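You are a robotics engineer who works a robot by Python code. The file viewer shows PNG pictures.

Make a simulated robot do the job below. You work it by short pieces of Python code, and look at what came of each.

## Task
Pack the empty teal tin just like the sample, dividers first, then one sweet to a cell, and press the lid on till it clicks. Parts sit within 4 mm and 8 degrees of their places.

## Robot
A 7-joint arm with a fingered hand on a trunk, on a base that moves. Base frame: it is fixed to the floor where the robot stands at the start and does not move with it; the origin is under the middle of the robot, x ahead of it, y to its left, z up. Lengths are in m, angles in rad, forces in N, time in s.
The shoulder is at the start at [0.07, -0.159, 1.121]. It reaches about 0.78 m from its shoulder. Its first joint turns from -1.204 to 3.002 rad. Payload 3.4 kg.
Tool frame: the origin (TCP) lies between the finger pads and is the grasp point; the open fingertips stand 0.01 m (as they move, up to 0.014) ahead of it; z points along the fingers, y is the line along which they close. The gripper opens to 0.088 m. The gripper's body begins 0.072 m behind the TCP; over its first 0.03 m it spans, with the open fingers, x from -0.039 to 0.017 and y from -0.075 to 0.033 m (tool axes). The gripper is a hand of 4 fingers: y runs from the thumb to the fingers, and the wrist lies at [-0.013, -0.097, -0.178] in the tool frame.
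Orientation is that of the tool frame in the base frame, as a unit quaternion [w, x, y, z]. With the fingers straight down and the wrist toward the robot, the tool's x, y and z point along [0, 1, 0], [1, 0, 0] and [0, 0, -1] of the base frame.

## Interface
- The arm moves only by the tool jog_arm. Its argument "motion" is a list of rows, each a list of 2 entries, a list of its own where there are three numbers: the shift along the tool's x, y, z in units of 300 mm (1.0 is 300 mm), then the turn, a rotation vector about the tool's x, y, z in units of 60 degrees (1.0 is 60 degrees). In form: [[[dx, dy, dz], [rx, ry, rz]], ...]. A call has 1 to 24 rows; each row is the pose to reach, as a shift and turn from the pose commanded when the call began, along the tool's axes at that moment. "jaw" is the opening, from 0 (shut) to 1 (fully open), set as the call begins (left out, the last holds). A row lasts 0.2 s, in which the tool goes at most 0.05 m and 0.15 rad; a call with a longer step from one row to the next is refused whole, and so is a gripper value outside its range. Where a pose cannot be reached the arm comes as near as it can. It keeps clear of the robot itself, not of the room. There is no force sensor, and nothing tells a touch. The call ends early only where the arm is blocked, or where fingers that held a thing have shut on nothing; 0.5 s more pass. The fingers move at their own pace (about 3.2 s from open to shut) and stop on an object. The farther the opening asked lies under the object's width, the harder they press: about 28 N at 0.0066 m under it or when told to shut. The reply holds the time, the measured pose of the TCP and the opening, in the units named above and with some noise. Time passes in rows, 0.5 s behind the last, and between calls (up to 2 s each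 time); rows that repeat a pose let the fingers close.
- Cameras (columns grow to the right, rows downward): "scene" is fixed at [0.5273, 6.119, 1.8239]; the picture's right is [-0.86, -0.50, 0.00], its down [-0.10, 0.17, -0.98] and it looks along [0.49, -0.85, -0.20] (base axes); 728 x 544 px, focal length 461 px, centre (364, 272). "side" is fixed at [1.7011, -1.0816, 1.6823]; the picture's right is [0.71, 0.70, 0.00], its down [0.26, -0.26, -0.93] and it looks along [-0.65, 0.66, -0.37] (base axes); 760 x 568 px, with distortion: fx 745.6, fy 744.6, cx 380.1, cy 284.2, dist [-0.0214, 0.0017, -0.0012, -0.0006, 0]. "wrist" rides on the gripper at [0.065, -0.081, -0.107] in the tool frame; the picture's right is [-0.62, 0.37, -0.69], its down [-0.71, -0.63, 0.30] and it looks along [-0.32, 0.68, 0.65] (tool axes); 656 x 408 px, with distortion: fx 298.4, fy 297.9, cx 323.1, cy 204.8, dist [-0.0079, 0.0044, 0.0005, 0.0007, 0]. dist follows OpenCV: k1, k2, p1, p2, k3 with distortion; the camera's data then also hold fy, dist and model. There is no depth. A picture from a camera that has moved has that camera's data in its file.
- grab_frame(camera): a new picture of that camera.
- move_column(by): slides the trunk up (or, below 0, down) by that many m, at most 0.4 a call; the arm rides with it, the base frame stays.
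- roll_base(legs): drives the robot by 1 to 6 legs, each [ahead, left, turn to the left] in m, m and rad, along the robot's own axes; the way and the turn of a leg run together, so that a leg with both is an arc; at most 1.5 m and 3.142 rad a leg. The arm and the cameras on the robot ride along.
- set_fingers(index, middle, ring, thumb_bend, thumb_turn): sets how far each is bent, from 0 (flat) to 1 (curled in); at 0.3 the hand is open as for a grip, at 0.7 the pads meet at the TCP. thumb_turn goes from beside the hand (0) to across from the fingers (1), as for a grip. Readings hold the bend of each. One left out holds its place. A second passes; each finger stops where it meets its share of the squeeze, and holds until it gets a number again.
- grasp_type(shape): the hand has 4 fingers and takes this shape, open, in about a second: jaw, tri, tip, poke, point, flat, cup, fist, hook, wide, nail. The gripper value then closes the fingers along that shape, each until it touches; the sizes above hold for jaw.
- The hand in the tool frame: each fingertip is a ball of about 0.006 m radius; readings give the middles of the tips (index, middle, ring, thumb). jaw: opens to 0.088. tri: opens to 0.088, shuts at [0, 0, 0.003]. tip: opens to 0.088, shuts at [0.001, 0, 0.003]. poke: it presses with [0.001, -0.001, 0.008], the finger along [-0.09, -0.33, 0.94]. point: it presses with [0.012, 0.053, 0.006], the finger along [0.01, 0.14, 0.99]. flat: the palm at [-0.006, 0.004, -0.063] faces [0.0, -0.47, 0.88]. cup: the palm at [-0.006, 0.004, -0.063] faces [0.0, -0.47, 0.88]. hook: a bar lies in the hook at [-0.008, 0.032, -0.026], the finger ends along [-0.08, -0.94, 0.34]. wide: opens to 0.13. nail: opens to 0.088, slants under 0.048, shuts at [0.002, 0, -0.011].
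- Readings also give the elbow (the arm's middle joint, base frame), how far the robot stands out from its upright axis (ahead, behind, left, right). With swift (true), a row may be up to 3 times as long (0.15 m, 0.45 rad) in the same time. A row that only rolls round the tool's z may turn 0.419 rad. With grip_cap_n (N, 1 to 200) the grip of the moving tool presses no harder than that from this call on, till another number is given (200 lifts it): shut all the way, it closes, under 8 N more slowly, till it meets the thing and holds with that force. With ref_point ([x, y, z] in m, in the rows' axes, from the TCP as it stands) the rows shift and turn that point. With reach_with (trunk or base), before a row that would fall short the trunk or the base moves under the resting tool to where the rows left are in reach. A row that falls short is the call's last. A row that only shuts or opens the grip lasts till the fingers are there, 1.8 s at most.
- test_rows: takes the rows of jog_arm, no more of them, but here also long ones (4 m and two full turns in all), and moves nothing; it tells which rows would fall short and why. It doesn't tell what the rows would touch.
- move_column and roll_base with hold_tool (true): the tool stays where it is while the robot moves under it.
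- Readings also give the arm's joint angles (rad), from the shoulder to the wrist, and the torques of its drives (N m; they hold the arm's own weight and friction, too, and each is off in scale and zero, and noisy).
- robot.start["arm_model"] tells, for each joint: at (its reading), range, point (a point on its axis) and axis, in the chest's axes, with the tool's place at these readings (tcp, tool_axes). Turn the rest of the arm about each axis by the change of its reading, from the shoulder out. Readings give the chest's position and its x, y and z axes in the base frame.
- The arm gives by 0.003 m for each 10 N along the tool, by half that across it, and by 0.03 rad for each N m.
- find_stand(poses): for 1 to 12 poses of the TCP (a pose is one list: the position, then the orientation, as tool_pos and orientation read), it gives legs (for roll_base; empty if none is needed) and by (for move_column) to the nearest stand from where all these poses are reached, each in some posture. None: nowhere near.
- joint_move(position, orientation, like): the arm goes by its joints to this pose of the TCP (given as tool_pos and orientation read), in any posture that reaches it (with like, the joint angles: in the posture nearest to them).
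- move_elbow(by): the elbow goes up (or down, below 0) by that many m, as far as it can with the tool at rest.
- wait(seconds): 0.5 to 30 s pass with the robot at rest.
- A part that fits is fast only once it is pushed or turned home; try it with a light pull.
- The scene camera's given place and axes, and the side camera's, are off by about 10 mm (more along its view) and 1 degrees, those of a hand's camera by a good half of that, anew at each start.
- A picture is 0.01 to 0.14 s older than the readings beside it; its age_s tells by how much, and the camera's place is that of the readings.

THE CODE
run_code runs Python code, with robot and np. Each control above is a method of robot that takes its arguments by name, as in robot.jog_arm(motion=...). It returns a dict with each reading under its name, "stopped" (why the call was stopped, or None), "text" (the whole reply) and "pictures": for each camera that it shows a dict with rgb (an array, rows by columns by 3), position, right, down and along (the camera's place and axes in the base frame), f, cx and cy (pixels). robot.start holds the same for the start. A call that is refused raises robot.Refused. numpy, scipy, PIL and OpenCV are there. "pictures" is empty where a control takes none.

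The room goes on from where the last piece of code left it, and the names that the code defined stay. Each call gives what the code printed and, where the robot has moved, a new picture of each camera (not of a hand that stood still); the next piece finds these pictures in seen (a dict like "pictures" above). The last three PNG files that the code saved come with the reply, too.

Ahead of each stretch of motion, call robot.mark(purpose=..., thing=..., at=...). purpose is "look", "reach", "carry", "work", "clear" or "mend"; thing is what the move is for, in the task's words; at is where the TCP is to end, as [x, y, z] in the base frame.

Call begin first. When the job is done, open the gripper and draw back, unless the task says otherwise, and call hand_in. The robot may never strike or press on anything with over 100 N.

Request:
begin()

```text
The code runs in /workdir/runs/start0.
t: 0.0
tool_pos: [0.4718, -0.3452, 1.1144]
orientation: [-0.001, 0.707, 0.707, 0.0]
gripper_width: 0.0874
shape: jaw
bend: [0.3, 0.3, 0.3, 0.3, 0.97]
fingertips: [[0.0049, 0.0492, 0.0019], [-0.0095, 0.0498, 0.0034], [-0.0224, 0.05, -0.0003], [-0.0003, -0.05, 0.0011]]
joint angles: [2.538, 1.417, 1.075, 1.794, 1.578, 1.386, -2.779]
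joint torques: [6.74, -7.74, 5.51, -1.69, -0.12, -0.34, 0.02]
elbow: [0.1207, -0.4322, 1.1685]
trunk travel left (down, up): [-0.743, 0.097]
robot x, y, heading: [0.0011, -0.0001, 0.0]
stands out: [0.535, 0.225, 0.221, 0.495]
chest position: [0.0006, -0.0019, 1.1212]
chest axes: [[1.0, 0.0, -0.0002], [0.0, 1.0, 0.0018], [0.0002, -0.0018, 1.0]]
at 0 s; pictures: scene, wrist, side
```

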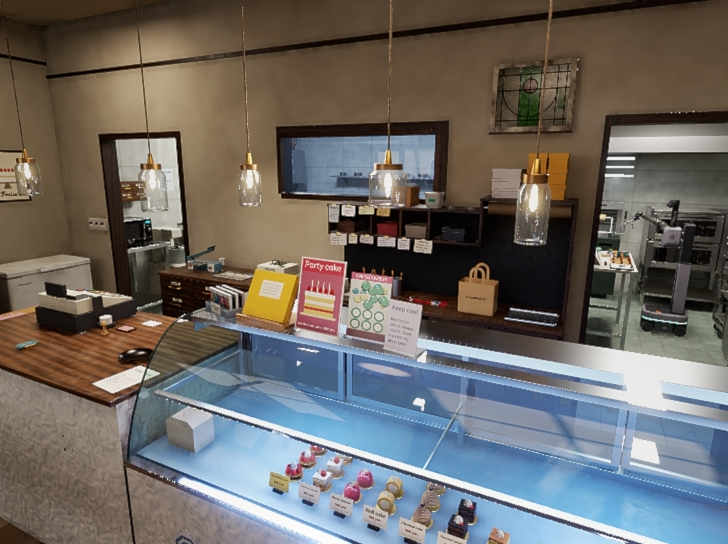

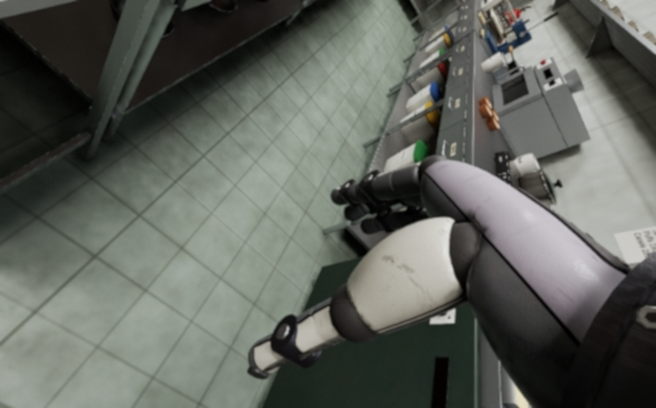

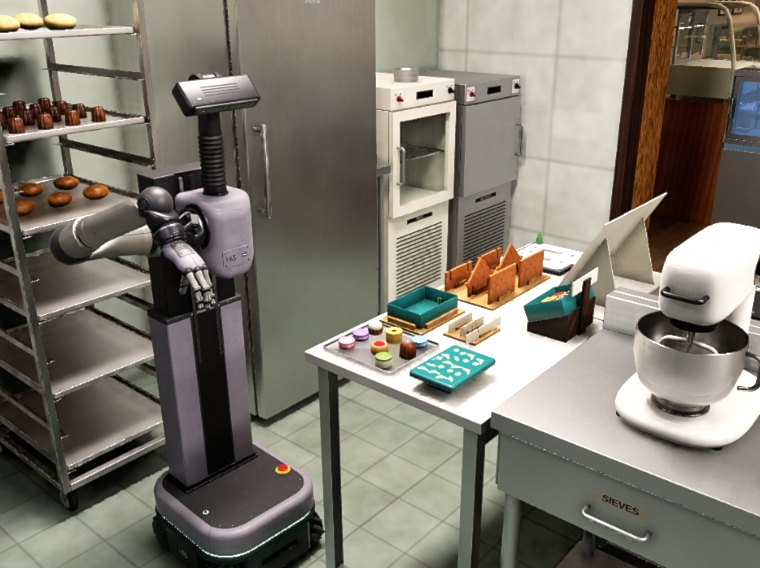

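```python
from PIL import Image
import cv2
print(robot.start.keys())
for k,v in robot.start.items():
    if k not in('pictures','text'): print(k,v)
P=robot.start['pictures']
for c in P:
    print(c,{k:v for k,v in P[c].items() if k!='rgb'})
def crop(p,box,s,name):
    im=Image.fromarray(p['rgb'] if isinstance(p,dict) else p).crop(box)
    im=im.resize((int(im.width*s),int(im.height*s)),Image.LANCZOS); im.save(name)
crop(P['side'],(300,230,620,430),4,'a.png')
crop(P['side'],(500,260,620,360),9,'b.png')
crop(P['scene'],(570,180,728,350),6,'c.png')
```

```text
dict_keys(['stopped', 'text', 't', 'tool_pos', 'orientation', 'gripper_width', 'shape', 'bend', 'fingertips', 'joint angles', 'joint torques', 'elbow', 'trunk travel left (down, up)', 'robot x, y, heading', 'stands out', 'chest position', 'chest axes', 'pictures', 'arm_model'])
stopped None
t 0.0
tool_pos [0.4718, -0.3452, 1.1144]
orientation [-0.001, 0.707, 0.707, 0.0]
gripper_width 0.0874
shape jaw
bend [0.3, 0.3, 0.3, 0.3, 0.97]
fingertips [[0.0049, 0.0492, 0.0019], [-0.0095, 0.0498, 0.0034], [-0.0224, 0.05, -0.0003], [-0.0003, -0.05, 0.0011]]
joint angles [2.538, 1.417, 1.075, 1.794, 1.578, 1.386, -2.779]
joint torques [6.74, -7.74, 5.51, -1.69, -0.12, -0.34, 0.02]
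elbow [0.1207, -0.4322, 1.1685]
trunk travel left (down, up) [-0.743, 0.097]
robot x, y, heading [0.0011, -0.0001, 0.0]
stands out [0.535, 0.225, 0.221, 0.495]
chest position [0.0006, -0.0019, 1.1212]
chest axes [[1.0, 0.0, -0.0002], [0.0, 1.0, 0.0018], [0.0002, -0.0018, 1.0]]
arm_model {'at': [2.53719, 1.41756, 1.07495, 1.7942, 1.57813, 1.38614, -2.77804], 'range': [[-1.15192, 2.96706], [-0.40143, 2.56563], [-2.56563, 2.56563], [0.03491, 2.51327], [-2.86234, 2.86234], [-2.00713, 2.00713], [-3.00197, 3.00197]], 'point': [[0.0698, -0.0902, 0.0005], [0.0698, -0.1568, 0.0006], [0.077, -0.2397, 0.0113], [0.1193, -0.4293, 0.0489], [0.2063, -0.4232, 0.0932], [0.3741, -0.3535, 0.1738], [0.4072, -0.3536, 0.1299]], 'axis': [[0.0, -1.0, 0.0018], [0.8229, -0.001, -0.5681], [0.0867, -0.9881, 0.1273], [-0.4567, 0.0742, 0.8865], [0.8442, 0.3506, 0.4055], [-0.2841, 0.9341, -0.2162], [0.6019, -0.0018, -0.7986]], 'slides': [False, False, False, False, False, False, False], 'tcp': [0.471, -0.3413, -0.004], 'tool_axes': [[-0.0001, 1.0, -0.0023], [1.0, 0.0001, 0.0001], [0.0001, -0.0023, -1.0]]}
scene {'position': array([0.5273, 6.119 , 1.8239]), 'right': array([-0.8649, -0.5019,  0.    ]), 'down': array([-0.1003,  0.1729, -0.9798]), 'along': array([ 0.4918, -0.8475, -0.1998]), 'f': 461.4, 'cx': 364.0, 'cy': 272.0, 'age_s': 0.096}
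wrist {'position': array([ 0.3922, -0.2805,  1.2237]), 'right': array([ 0.3673, -0.6216,  0.6918]), 'down': array([-0.6301, -0.7135, -0.3065]), 'along': array([ 0.6842, -0.3233, -0.6538]), 'f': 298.4, 'cx': 323.1, 'cy': 204.8, 'fy': 297.9, 'dist': array([-0.0079,  0.0044,  0.0005,  0.0007,  0.    ]), 'model': 'radial', 'age_s': 0.045}
side {'position': array([ 1.7011, -1.0816,  1.6823]), 'right': array([0.7112, 0.703 , 0.    ]), 'down': array([ 0.2585, -0.2615, -0.9299]), 'along': array([-0.6537,  0.6614, -0.3677]), 'f': 745.6, 'cx': 380.1, 'cy': 284.2, 'fy': 744.6, 'dist': array([-0.0214,  0.0017, -0.0012, -0.0006,  0.    ]), 'model': 'radial', 'age_s': 0.065}
at 0 s; pictures: a.png, b.png, c.png
```

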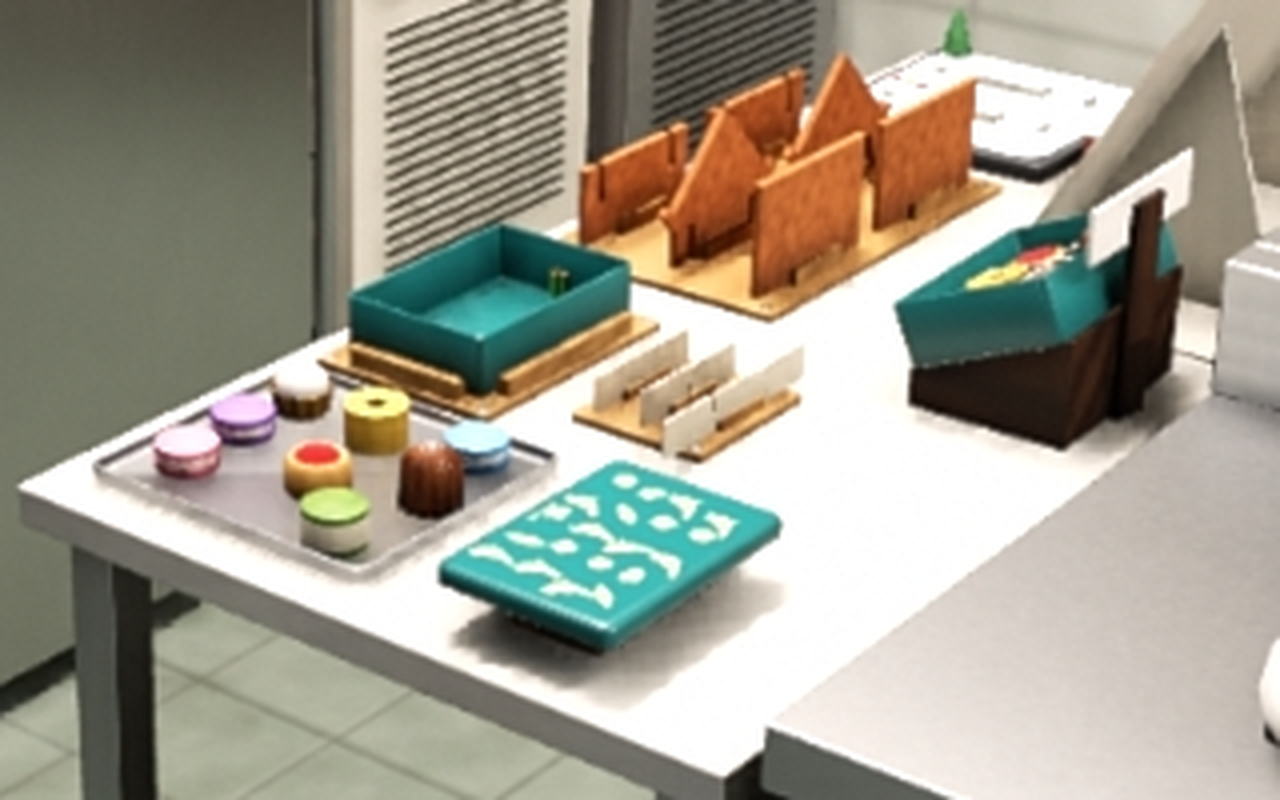

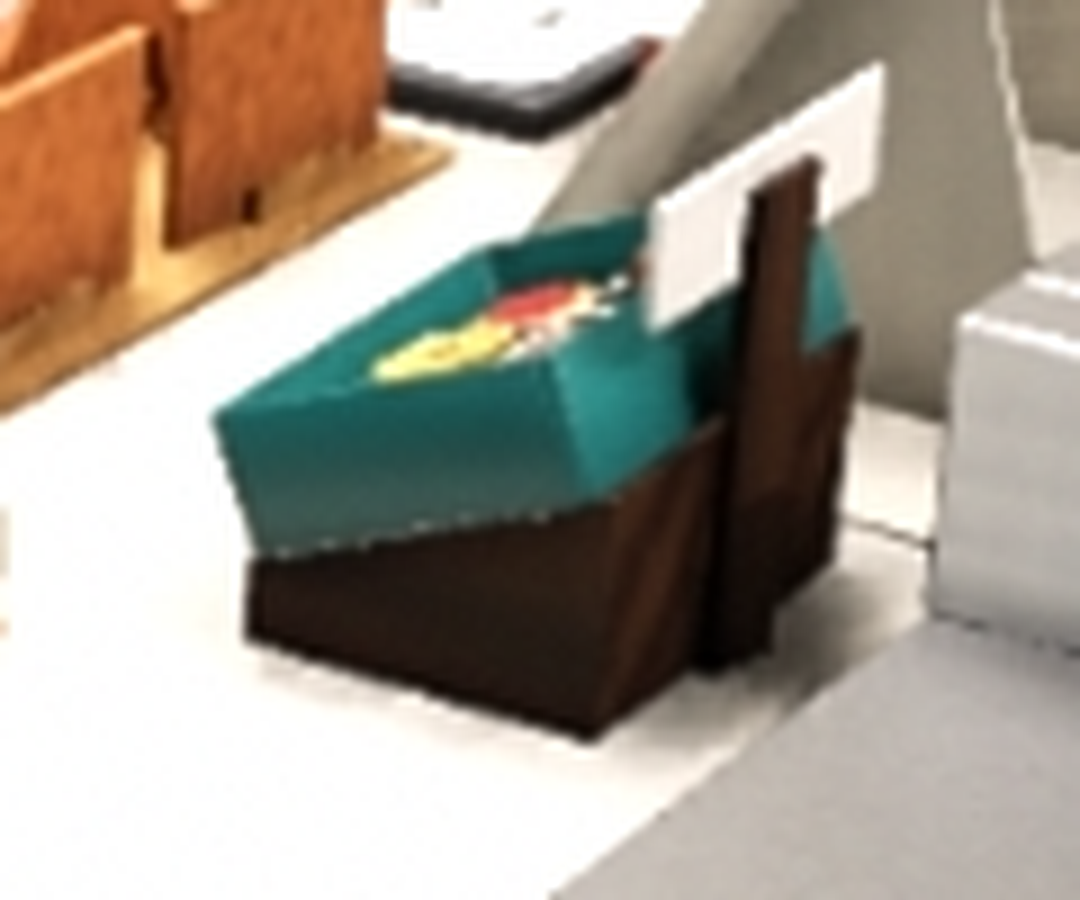

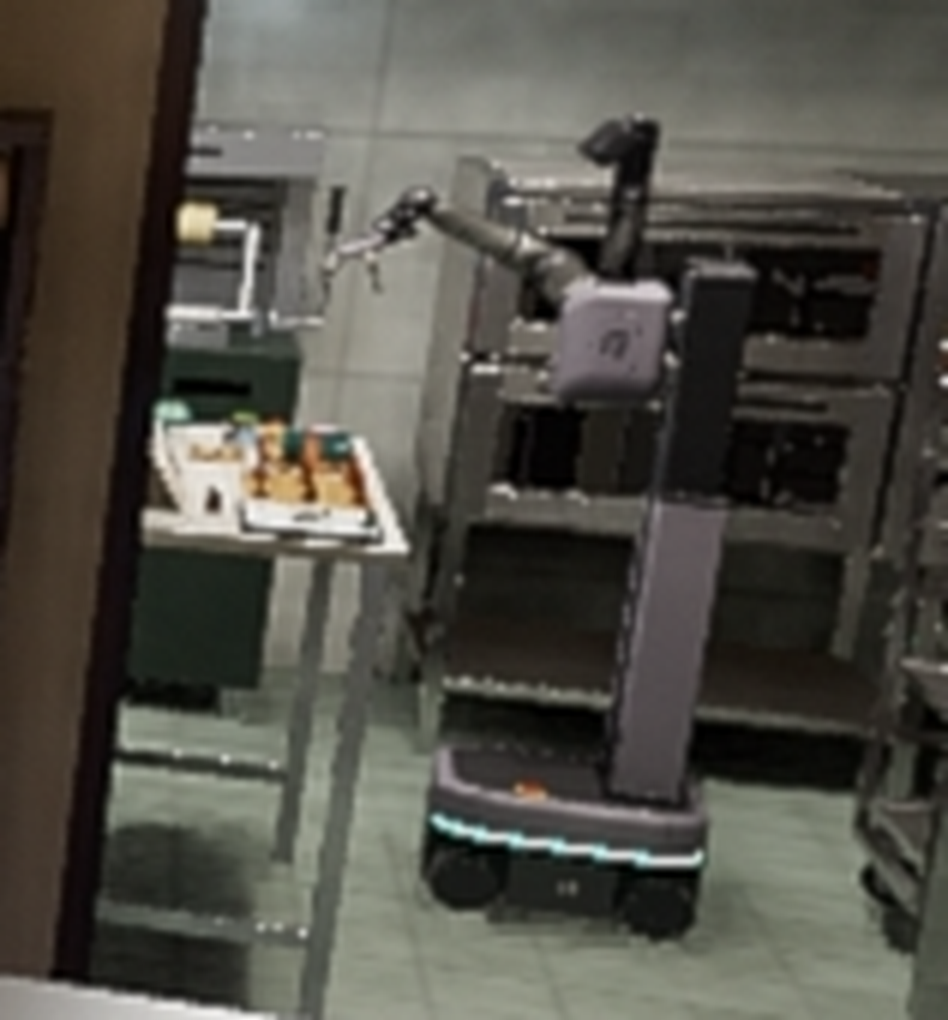

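```python
from scipy.spatial.transform import Rotation as Rot
from scipy.optimize import least_squares
np.set_printoptions(precision=4,suppress=True,linewidth=150)
def camR(p):
    M=np.array([p['right'],p['down'],p['along']],float).T
    U,_,Vt=np.linalg.svd(M); return U@Vt
def camK(p): return np.array([[p['f'],0,p['cx']],[0,p.get('fy',p['f']),p['cy']],[0,0,1.]])
def camD(p): return np.array(p.get('dist',np.zeros(5)),float)
def ray(p,uv):
    n=cv2.undistortPoints(np.array(uv,float).reshape(-1,1,2),camK(p),camD(p)).reshape(-1,2)
    d=np.c_[n,np.ones(len(n))]@camR(p).T
    d/=np.linalg.norm(d,axis=1,keepdims=True)
    return d[0] if np.ndim(uv)==1 else d
def onz(p,uv,z):
    d=ray(p,uv); o=np.array(p['position'])
    t=(z-o[2])/d[...,2]
    return o+d*np.asarray(t)[...,None]
def proj(p,X):
    X=np.array(X,float); Xc=(X.reshape(-1,3)-p['position'])@camR(p)
    uv,_=cv2.projectPoints(Xc,np.zeros(3),np.zeros(3),camK(p),camD(p))
    uv=uv.reshape(-1,2); return uv[0] if X.ndim==1 else uv
def tri(obs):
    A=np.zeros((3,3));b=np.zeros(3)
    for p,uv in obs:
        d=ray(p,uv);M=np.eye(3)-np.outer(d,d);A+=M;b+=M@p['position']
    X=np.linalg.solve(A,b); return X,[proj(p,X)-uv for p,uv in obs]
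def avg(cam,n=8):
    fr=[robot.grab_frame(camera=cam)['pictures'][cam] for i in range(n)]
    p=dict(fr[-1]); p['rgbf']=np.mean([f['rgb'].astype(float) for f in fr],0); p['rgb']=p['rgbf'].round().astype(np.uint8)
    for k in('position','right','down','along'): p[k]=np.mean([f[k] for f in fr],0)
    return p
r=robot.grab_frame(camera='side'); print(r.keys()); print(r['text'])
S0=avg('side',12); C0=avg('scene',12)
print(robot.grab_frame(camera='side')['text'])
crop(S0,(280,330,520,568),4,'a.png')
crop(S0,(370,275,510,355),9,'b.png')
for z in (0.75,0.8,0.85,0.9):
    print(z,onz(S0,[(305,351),(481,424),(537,243)],z), onz(C0,(638,271),z))
```

```text
dict_keys(['stopped', 'text', 'taken', 'pictures'])
taken
taken
0.75 [[0.2502 0.0901 0.75  ]
 [0.8273 0.1339 0.75  ]
 [0.1735 1.3475 0.75  ]] [ 0.4098 -0.1046  0.75  ]
0.8 [[0.328  0.0273 0.8   ]
 [0.8741 0.0687 0.8   ]
 [0.2554 1.2172 0.8   ]] [0.4153 0.1851 0.8   ]
0.85 [[ 0.4058 -0.0356  0.85  ]
 [ 0.921   0.0035  0.85  ]
 [ 0.3374  1.0869  0.85  ]] [0.4208 0.4749 0.85  ]
0.9 [[ 0.4836 -0.0984  0.9   ]
 [ 0.9678 -0.0617  0.9   ]
 [ 0.4193  0.9567  0.9   ]] [0.4262 0.7647 0.9   ]
at 0 s; pictures: a.png, b.png
```

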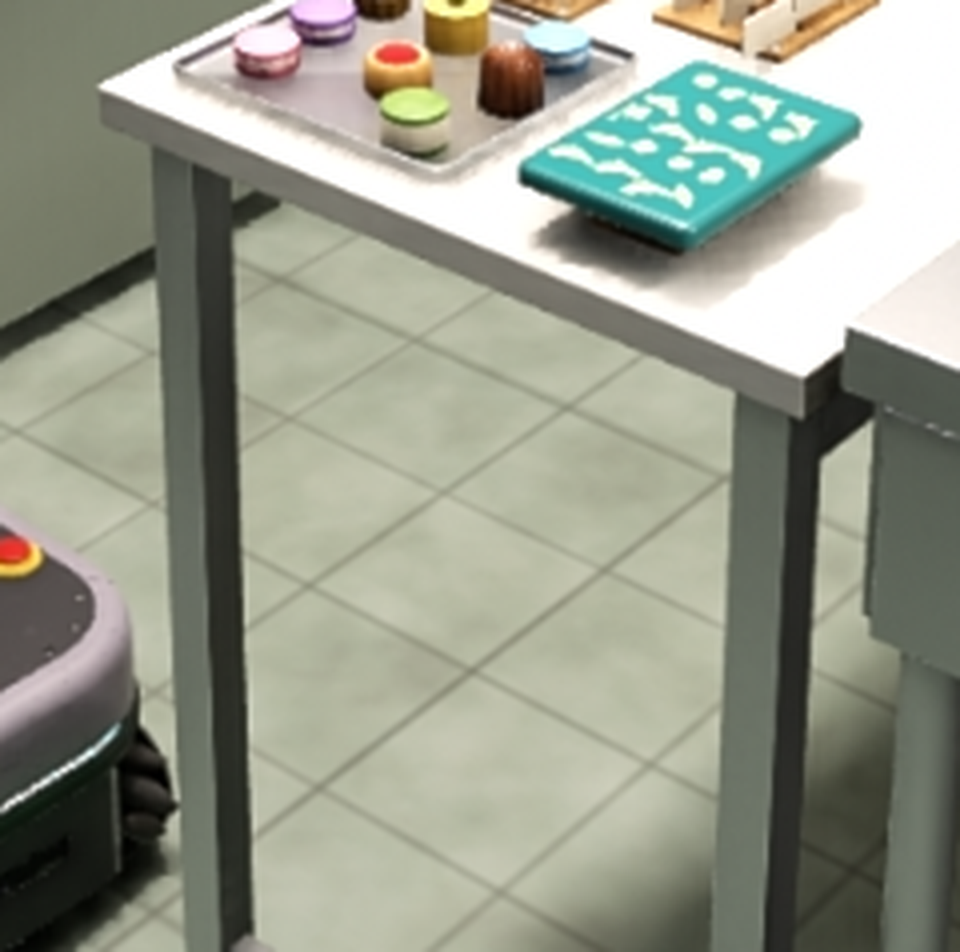

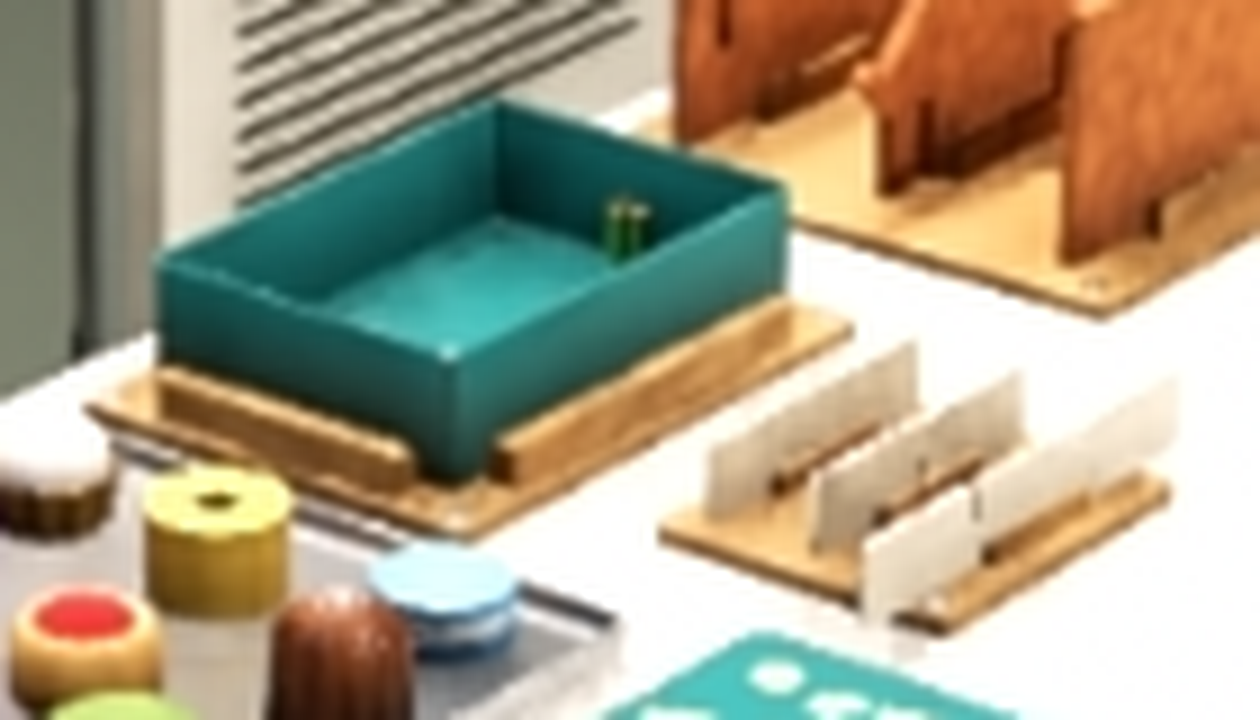

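```python
W0=avg('wrist',6)
im=np.clip((W0['rgbf']/255)**0.6*255,0,255).astype(np.uint8)
crop(im,(0,0,330,210),4,'a.png')
crop(im,(0,0,656,408),2,'b.png')
print(onz(W0,[(90,157),(108,138)],0))
for z in (0.8,0.85,0.9):
    print(z,proj(W0,onz(S0,[(305,351),(481,424)],z)))
crop(S0,(140,190,240,320),8,'c.png')
def Rq(q): return Rot.from_quat([q[1],q[2],q[3],q[0]]).as_matrix()
st=robot.start
tips=np.array(st['fingertips'])@Rq(st['orientation']).T+st['tool_pos']
print((proj(S0,tips)-(140,190))*8, proj(W0,tips))
```

```text
[[0.9227 0.0181 0.    ]
 [1.0235 0.0439 0.    ]]
0.8 [[-1735.9315     7.2453]
 [  123.0222   -48.8839]]
0.85 [[-431.4785   77.6981]
 [ 184.2405  -37.868 ]]
0.9 [[-97.5934  82.7862]
 [240.7436 -27.8074]]
[[631.6812 878.7557]
 [583.9957 901.2386]
 [538.2088 902.2432]
 [394.8131 775.9259]] [[335.5356 197.5535]
 [348.1395 214.365 ]
 [364.772  226.8583]
 [257.3744 366.2185]]
at 0 s; pictures: a.png, b.png, c.png
```

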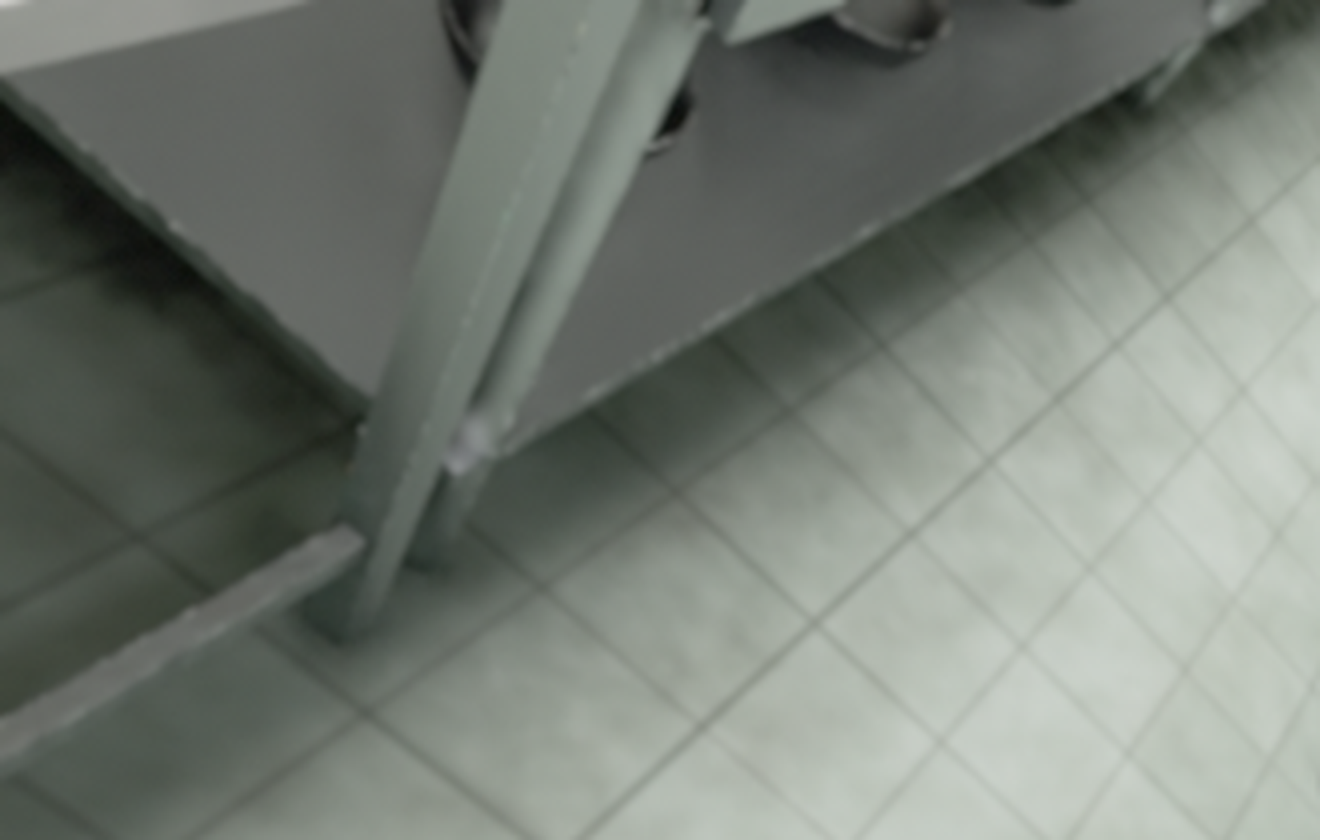

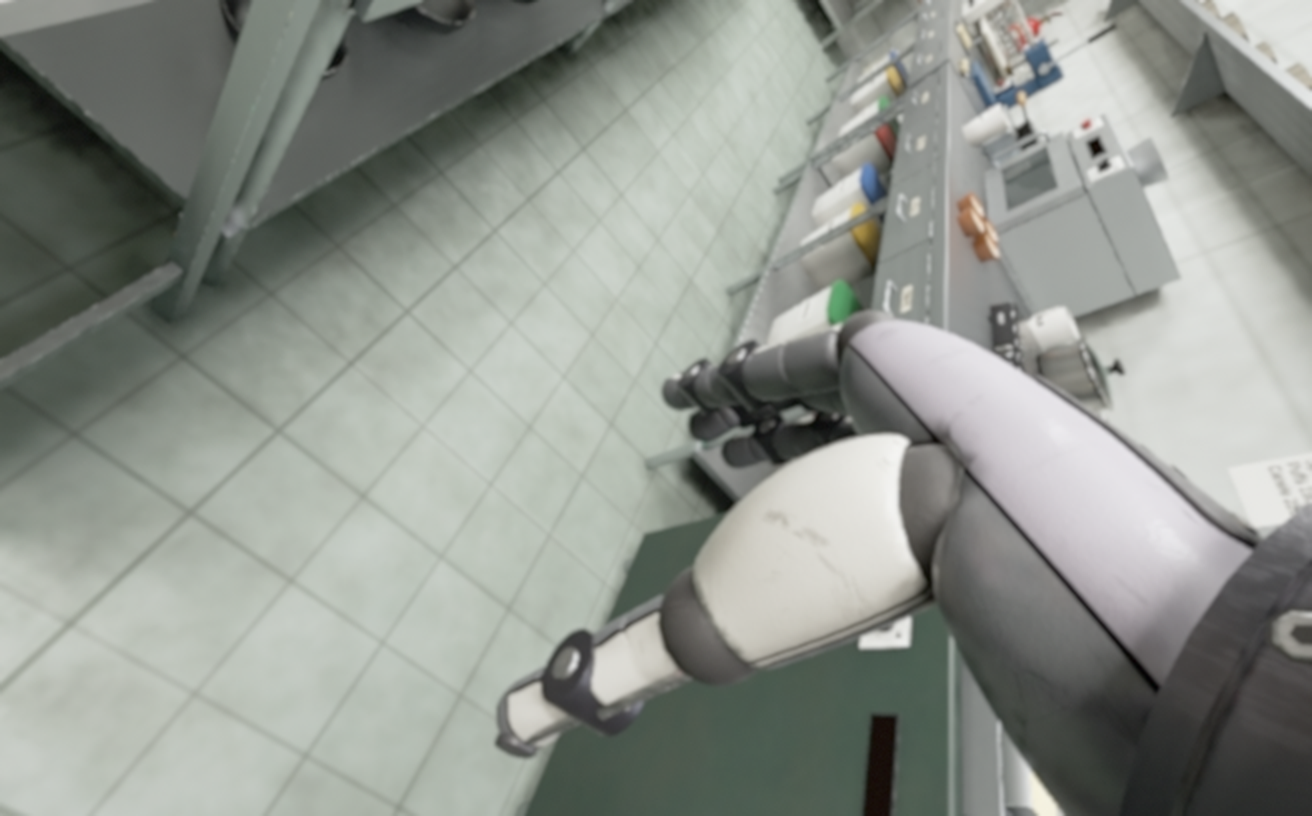

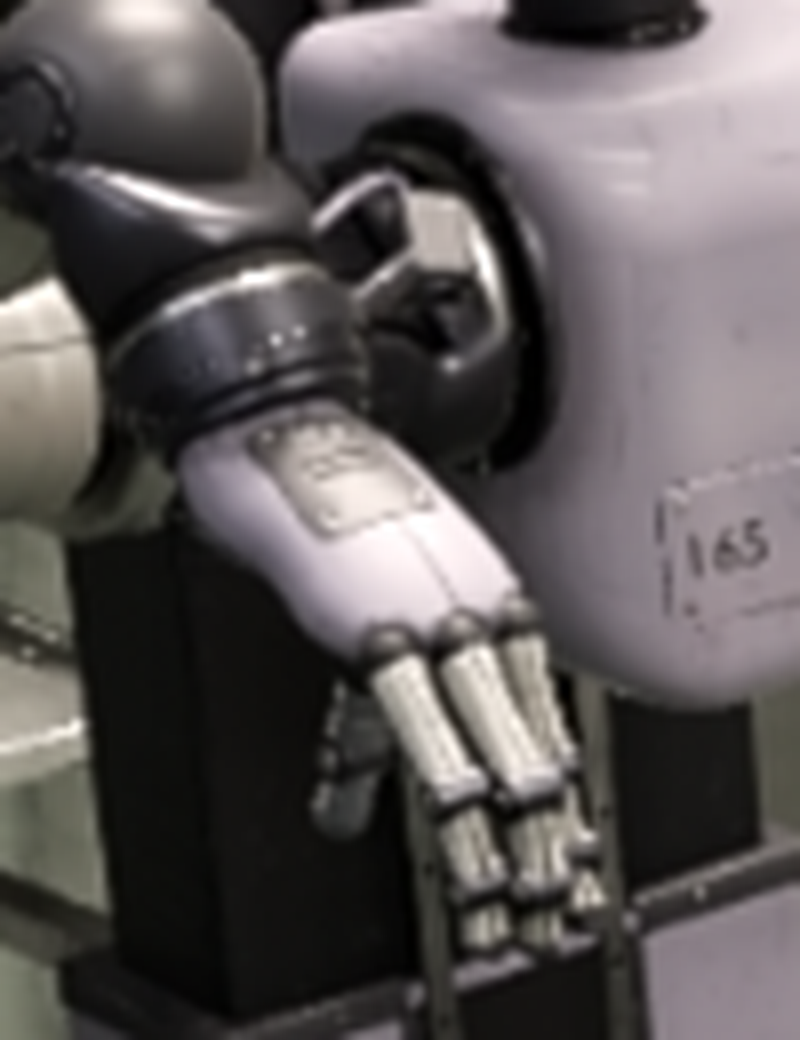

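```python
off=np.array([6,-3.5])
def s_on(uv,z): return onz(S0,np.array(uv,float)+off,z)
for z in (0.83,0.85,0.87):
    e=s_on([(305,361.5),(481,434.5)],z-0.025); L=e[0]+np.linspace(0,1,8)[:,None]*(e[1]-e[0]); print(z,e,proj(W0,L).round().tolist())
zt=0.85
B=lambda u,v:(370+u/9-.5,275+v/9-.5)
A=lambda u,v:(300+u/4-.5,230+v/4-.5)
print('table',s_on([(305,351),(481,424),(537,243)],zt))
print('tin rim',s_on([B(158,262),B(497,97),B(790,187),B(450,352)],zt+0.05))
print('tin board',s_on([B(85,405),B(460,540),B(855,322)],zt+0.004))
print('div tops',s_on([B(708,447),B(915,340),B(818,480),B(1022,370),B(865,540),B(1178,372)],zt+0.033))
print('lid',s_on([A(440,565),A(615,460),A(782,515),A(605,635)],zt+0.045))
print('tray',s_on([A(95,465),A(355,570),A(555,457)],zt+0.008))
print('sweets',s_on([A(187,440),A(243,408),A(300,380),A(377,403),A(317,455),A(335,503),A(432,452),A(477,437)],zt+0.025))
print('sample base',s_on([A(910,403),A(1065,445),A(1172,370)],zt))
print('stand',s_on([(667,193),(608,222)],zt+0.25))
```

```text
0.83 [[0.3773 0.0061 0.805 ]
 [0.905  0.049  0.805 ]] [[-670.0, 66.0], [-314.0, 37.0], [-152.0, 15.0], [-51.0, -2.0], [19.0, -15.0], [72.0, -26.0], [114.0, -34.0], [148.0, -41.0]]
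0.85 [[ 0.4075 -0.0187  0.825 ]
 [ 0.9231  0.0233  0.825 ]] [[-430.0, 77.0], [-207.0, 44.0], [-84.0, 20.0], [-2.0, 3.0], [58.0, -11.0], [104.0, -22.0], [141.0, -30.0], [171.0, -37.0]]
0.87 [[ 0.4377 -0.0435  0.845 ]
 [ 0.9413 -0.0025  0.845 ]] [[-276.0, 81.0], [-121.0, 48.0], [-25.0, 24.0], [43.0, 7.0], [95.0, -7.0], [135.0, -17.0], [167.0, -26.0], [193.0, -33.0]]
table [[ 0.4015 -0.0125  0.85  ]
 [ 0.9216  0.023   0.85  ]
 [ 0.3303  1.1358  0.85  ]]
tin rim [[0.4177 0.2667 0.9   ]
 [0.4006 0.4414 0.9   ]
 [0.5154 0.4473 0.9   ]
 [0.5251 0.2776 0.9   ]]
tin board [[0.4039 0.2496 0.854 ]
 [0.5484 0.2571 0.854 ]
 [0.5304 0.4638 0.854 ]]
div tops [[0.598  0.3079 0.883 ]
 [0.5927 0.4116 0.883 ]
 [0.6349 0.3122 0.883 ]
 [0.6291 0.416  0.883 ]
 [0.6695 0.2898 0.883 ]
 [0.6629 0.4473 0.883 ]]
lid [[0.7142 0.0298 0.895 ]
 [0.699  0.2035 0.895 ]
 [0.8141 0.2146 0.895 ]
 [0.8307 0.0327 0.895 ]]
tray [[0.424  0.0288 0.858 ]
 [0.6366 0.0425 0.858 ]
 [0.6221 0.2406 0.858 ]]
sweets [[0.4646 0.0701 0.875 ]
 [0.4556 0.128  0.875 ]
 [0.451  0.1846 0.875 ]
 [0.5115 0.1939 0.875 ]
 [0.5376 0.112  0.875 ]
 [0.5913 0.0724 0.875 ]
 [0.5854 0.1652 0.875 ]
 [0.5909 0.201  0.875 ]]
sample base [[0.7267 0.4819 0.85  ]
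 [0.8346 0.4976 0.85  ]
 [0.8239 0.6524 0.85  ]]
stand [[0.752  1.1899 1.1   ]
 [0.7777 0.765  1.1   ]]
at 0 s; pictures: none, as the robot has not moved
```

```python
crop(S0,(140,430,350,568),6,'a.png')
print('estop',s_on((283,469),0.3), 'wheel',s_on((323,530),0.08), 'front',s_on([(312,490),(255,446),(205,541),(155,490)],0.27))
R0=np.array([[0,1,0],[1,0,0],[0,0,-1.]]).T
def Rz(a): return Rot.from_euler('z',a,degrees=True).as_matrix()
def Ryaw(a): return Rz(a)@R0
def qR(R):
    q=Rot.from_matrix(R).as_quat(); return [q[3],q[0],q[1],q[2]]
def pose(p,R): return [float(x) for x in list(p)+qR(R)]
poses=[pose((0.666,0.368,0.875),Ryaw(4)),pose((0.465,0.358,0.88),Ryaw(4)),pose((0.465,0.39,0.88),Ryaw(94)),pose((0.465,0.33,0.95),Ryaw(94)),pose((0.45,0.07,0.865),Ryaw(49)),pose((0.59,0.07,0.865),Ryaw(49)),pose((0.43,0.41,0.87),Ryaw(49)),pose((0.765,0.12,0.88),Ryaw(4))]
print(robot.find_stand(poses=poses)['text'])
print(robot.find_stand(poses=poses[:-1])['text'])
AM=robot.start['arm_model']
aP=np.array(AM['point']);aA=np.array(AM['axis']);aA/=np.linalg.norm(aA,axis=1,keepdims=True);aq=np.array(AM['at']);aR=np.array(AM['range'])
def fk(q):
    R=np.eye(3);t=np.zeros(3);pts=[]
    for i in range(7):
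        pts.append(R@aP[i]+t)
        Ri=Rot.from_rotvec(aA[i]*(q[i]-aq[i])).as_matrix()
        t=t+R@(aP[i]-Ri@aP[i]);R=R@Ri
    return R@AM['tcp']+t,R@np.array(AM['tool_axes']).T,np.array(pts)
def ik(p,R,base,h=1.121,q0=None):
    Rb=Rz(np.degrees(base[2]));pc=Rb.T@(np.array(p)-(base[0],base[1],h));Rc=Rb.T@R
    q0=aq if q0 is None else q0
    def f(q):
        a,b,_=fk(q);return np.r_[(a-pc)*10,Rot.from_matrix(b@Rc.T).as_rotvec()*2,(q-q0)*0.02]
    s=least_squares(f,q0,bounds=(aR[:,0],aR[:,1]))
    return s.x,np.linalg.norm(s.fun[:6]),Rb@fk(s.x)[2][3]+(base[0],base[1],h)
for base in [(0.09,0.30,0.07),(0.07,0.28,0.4),(0.05,0.25,0.7)]:
    print(base)
    for p in poses:
        q,e,el=ik(p[:3],Rq(p[3:]),base);print(np.round(p[:3],2),q.round(2),round(e,3),el.round(2))
```

```text
estop [0.1259 0.1074 0.3   ] wheel [0.2258 0.1778 0.08  ] front [[ 0.2397  0.1271  0.27  ]
 [-0.077   0.1494  0.27  ]
 [ 0.2029 -0.2329  0.27  ]
 [-0.1007 -0.2118  0.27  ]]
legs: [[0.15, 0.3, 0.0]]
by: 0.0
legs: [[0.15, 0.3, 0.0]]
by: 0.0
(0.09, 0.3, 0.07)
[0.67 0.37 0.88] [ 1.71  0.34  1.17  1.53  1.04  1.04 -1.7 ] 0.001 [0.45 0.1  1.15]
[0.46 0.36 0.88] [ 1.71  0.46  1.21  2.31  0.84  1.49 -1.17] 0.001 [0.44 0.07 1.15]
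[0.46 0.39 0.88] [ 2.17  0.35  0.7   2.14  1.57  0.11 -3.  ] 0.255 [0.41 0.09 1.26]
[0.46 0.33 0.95] [ 2.42  0.6   0.66  2.36  1.57  0.23 -3.  ] 0.512 [0.36 0.02 1.29]
[0.45 0.07 0.86] [-0.18  2.28  2.57  2.3   0.44 -0.2  -2.08] 0.008 [ 0.24 -0.07  1.28]
[0.59 0.07 0.86] [ 2.41  0.6  -0.17  1.77  0.77 -0.47 -2.04] 0.001 [ 0.35 -0.    1.27]
[0.43 0.41 0.87] [ 1.61  0.52  1.25  2.31  0.76  1.05 -1.87] 0.001 [0.43 0.05 1.12]
[0.76 0.12 0.88] [ 1.73  0.72  1.06  1.2   1.46  0.67 -2.51] 0.0 [ 0.41 -0.    1.14]
(0.07, 0.28, 0.4)
[0.67 0.37 0.88] [ 1.78  0.74  1.08  1.68  0.99  1.07 -1.62] 0.001 [0.47 0.09 1.15]
[0.46 0.36 0.88] [ 1.78  0.8   1.1   2.42  0.83  1.52 -1.09] 0.001 [0.46 0.08 1.15]
[0.46 0.39 0.88] [ 2.34  0.62  0.41  2.23  1.57  0.08 -3.  ] 0.182 [0.43 0.09 1.27]
[0.46 0.33 0.95] [ 2.76  0.74  0.18  2.45  1.57  0.14 -3.  ] 0.469 [0.36 0.03 1.31]
[0.45 0.07 0.86] [ 0.24  2.34  1.95  2.34  0.61 -0.26 -2.31] 0.002 [ 0.25 -0.05  1.3 ]
[0.59 0.07 0.86] [-0.32  2.26  2.52  1.85  0.58 -0.42 -1.96] 0.002 [ 0.35 -0.02  1.27]
[0.43 0.41 0.87] [ 1.7   0.87  1.14  2.42  0.71  1.07 -1.77] 0.001 [0.46 0.06 1.14]
[0.76 0.12 0.88] [ 1.89  1.15  0.9   1.35  1.37  0.69 -2.44] 0.0 [ 0.41 -0.01  1.15]
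(0.05, 0.25, 0.7)
[0.67 0.37 0.88] [ 1.89  1.08  0.95  1.75  0.97  1.08 -1.61] 0.001 [0.47 0.09 1.15]
[0.46 0.36 0.88] [ 1.91  1.13  0.94  2.48  0.81  1.54 -1.08] 0.001 [0.47 0.08 1.15]
[0.46 0.39 0.88] [ 2.6   0.78  0.02  2.27  1.57  0.02 -3.  ] 0.163 [0.43 0.11 1.28]
[0.46 0.33 0.95] [ 0.53  1.75  2.57  2.5   1.44  0.81 -3.  ] 0.521 [ 0.39 -0.04  1.16]
[0.45 0.07 0.86] [ 0.48  2.48  1.52  2.33  0.65 -0.31 -2.38] 0.001 [ 0.26 -0.04  1.3 ]
[0.59 0.07 0.86] [ 0.18  2.21  1.95  1.86  0.43 -0.41 -1.88] 0.002 [ 0.35 -0.02  1.27]
[0.43 0.41 0.87] [ 1.85  1.19  0.95  2.47  0.68  1.07 -1.74] 0.001 [0.46 0.06 1.14]
[0.76 0.12 0.88] [ 2.19  1.56  0.74  1.4   1.24  0.8  -2.5 ] 0.0 [ 0.41 -0.02  1.12]
at 0 s; pictures: scene, wrist, side, a.png
```

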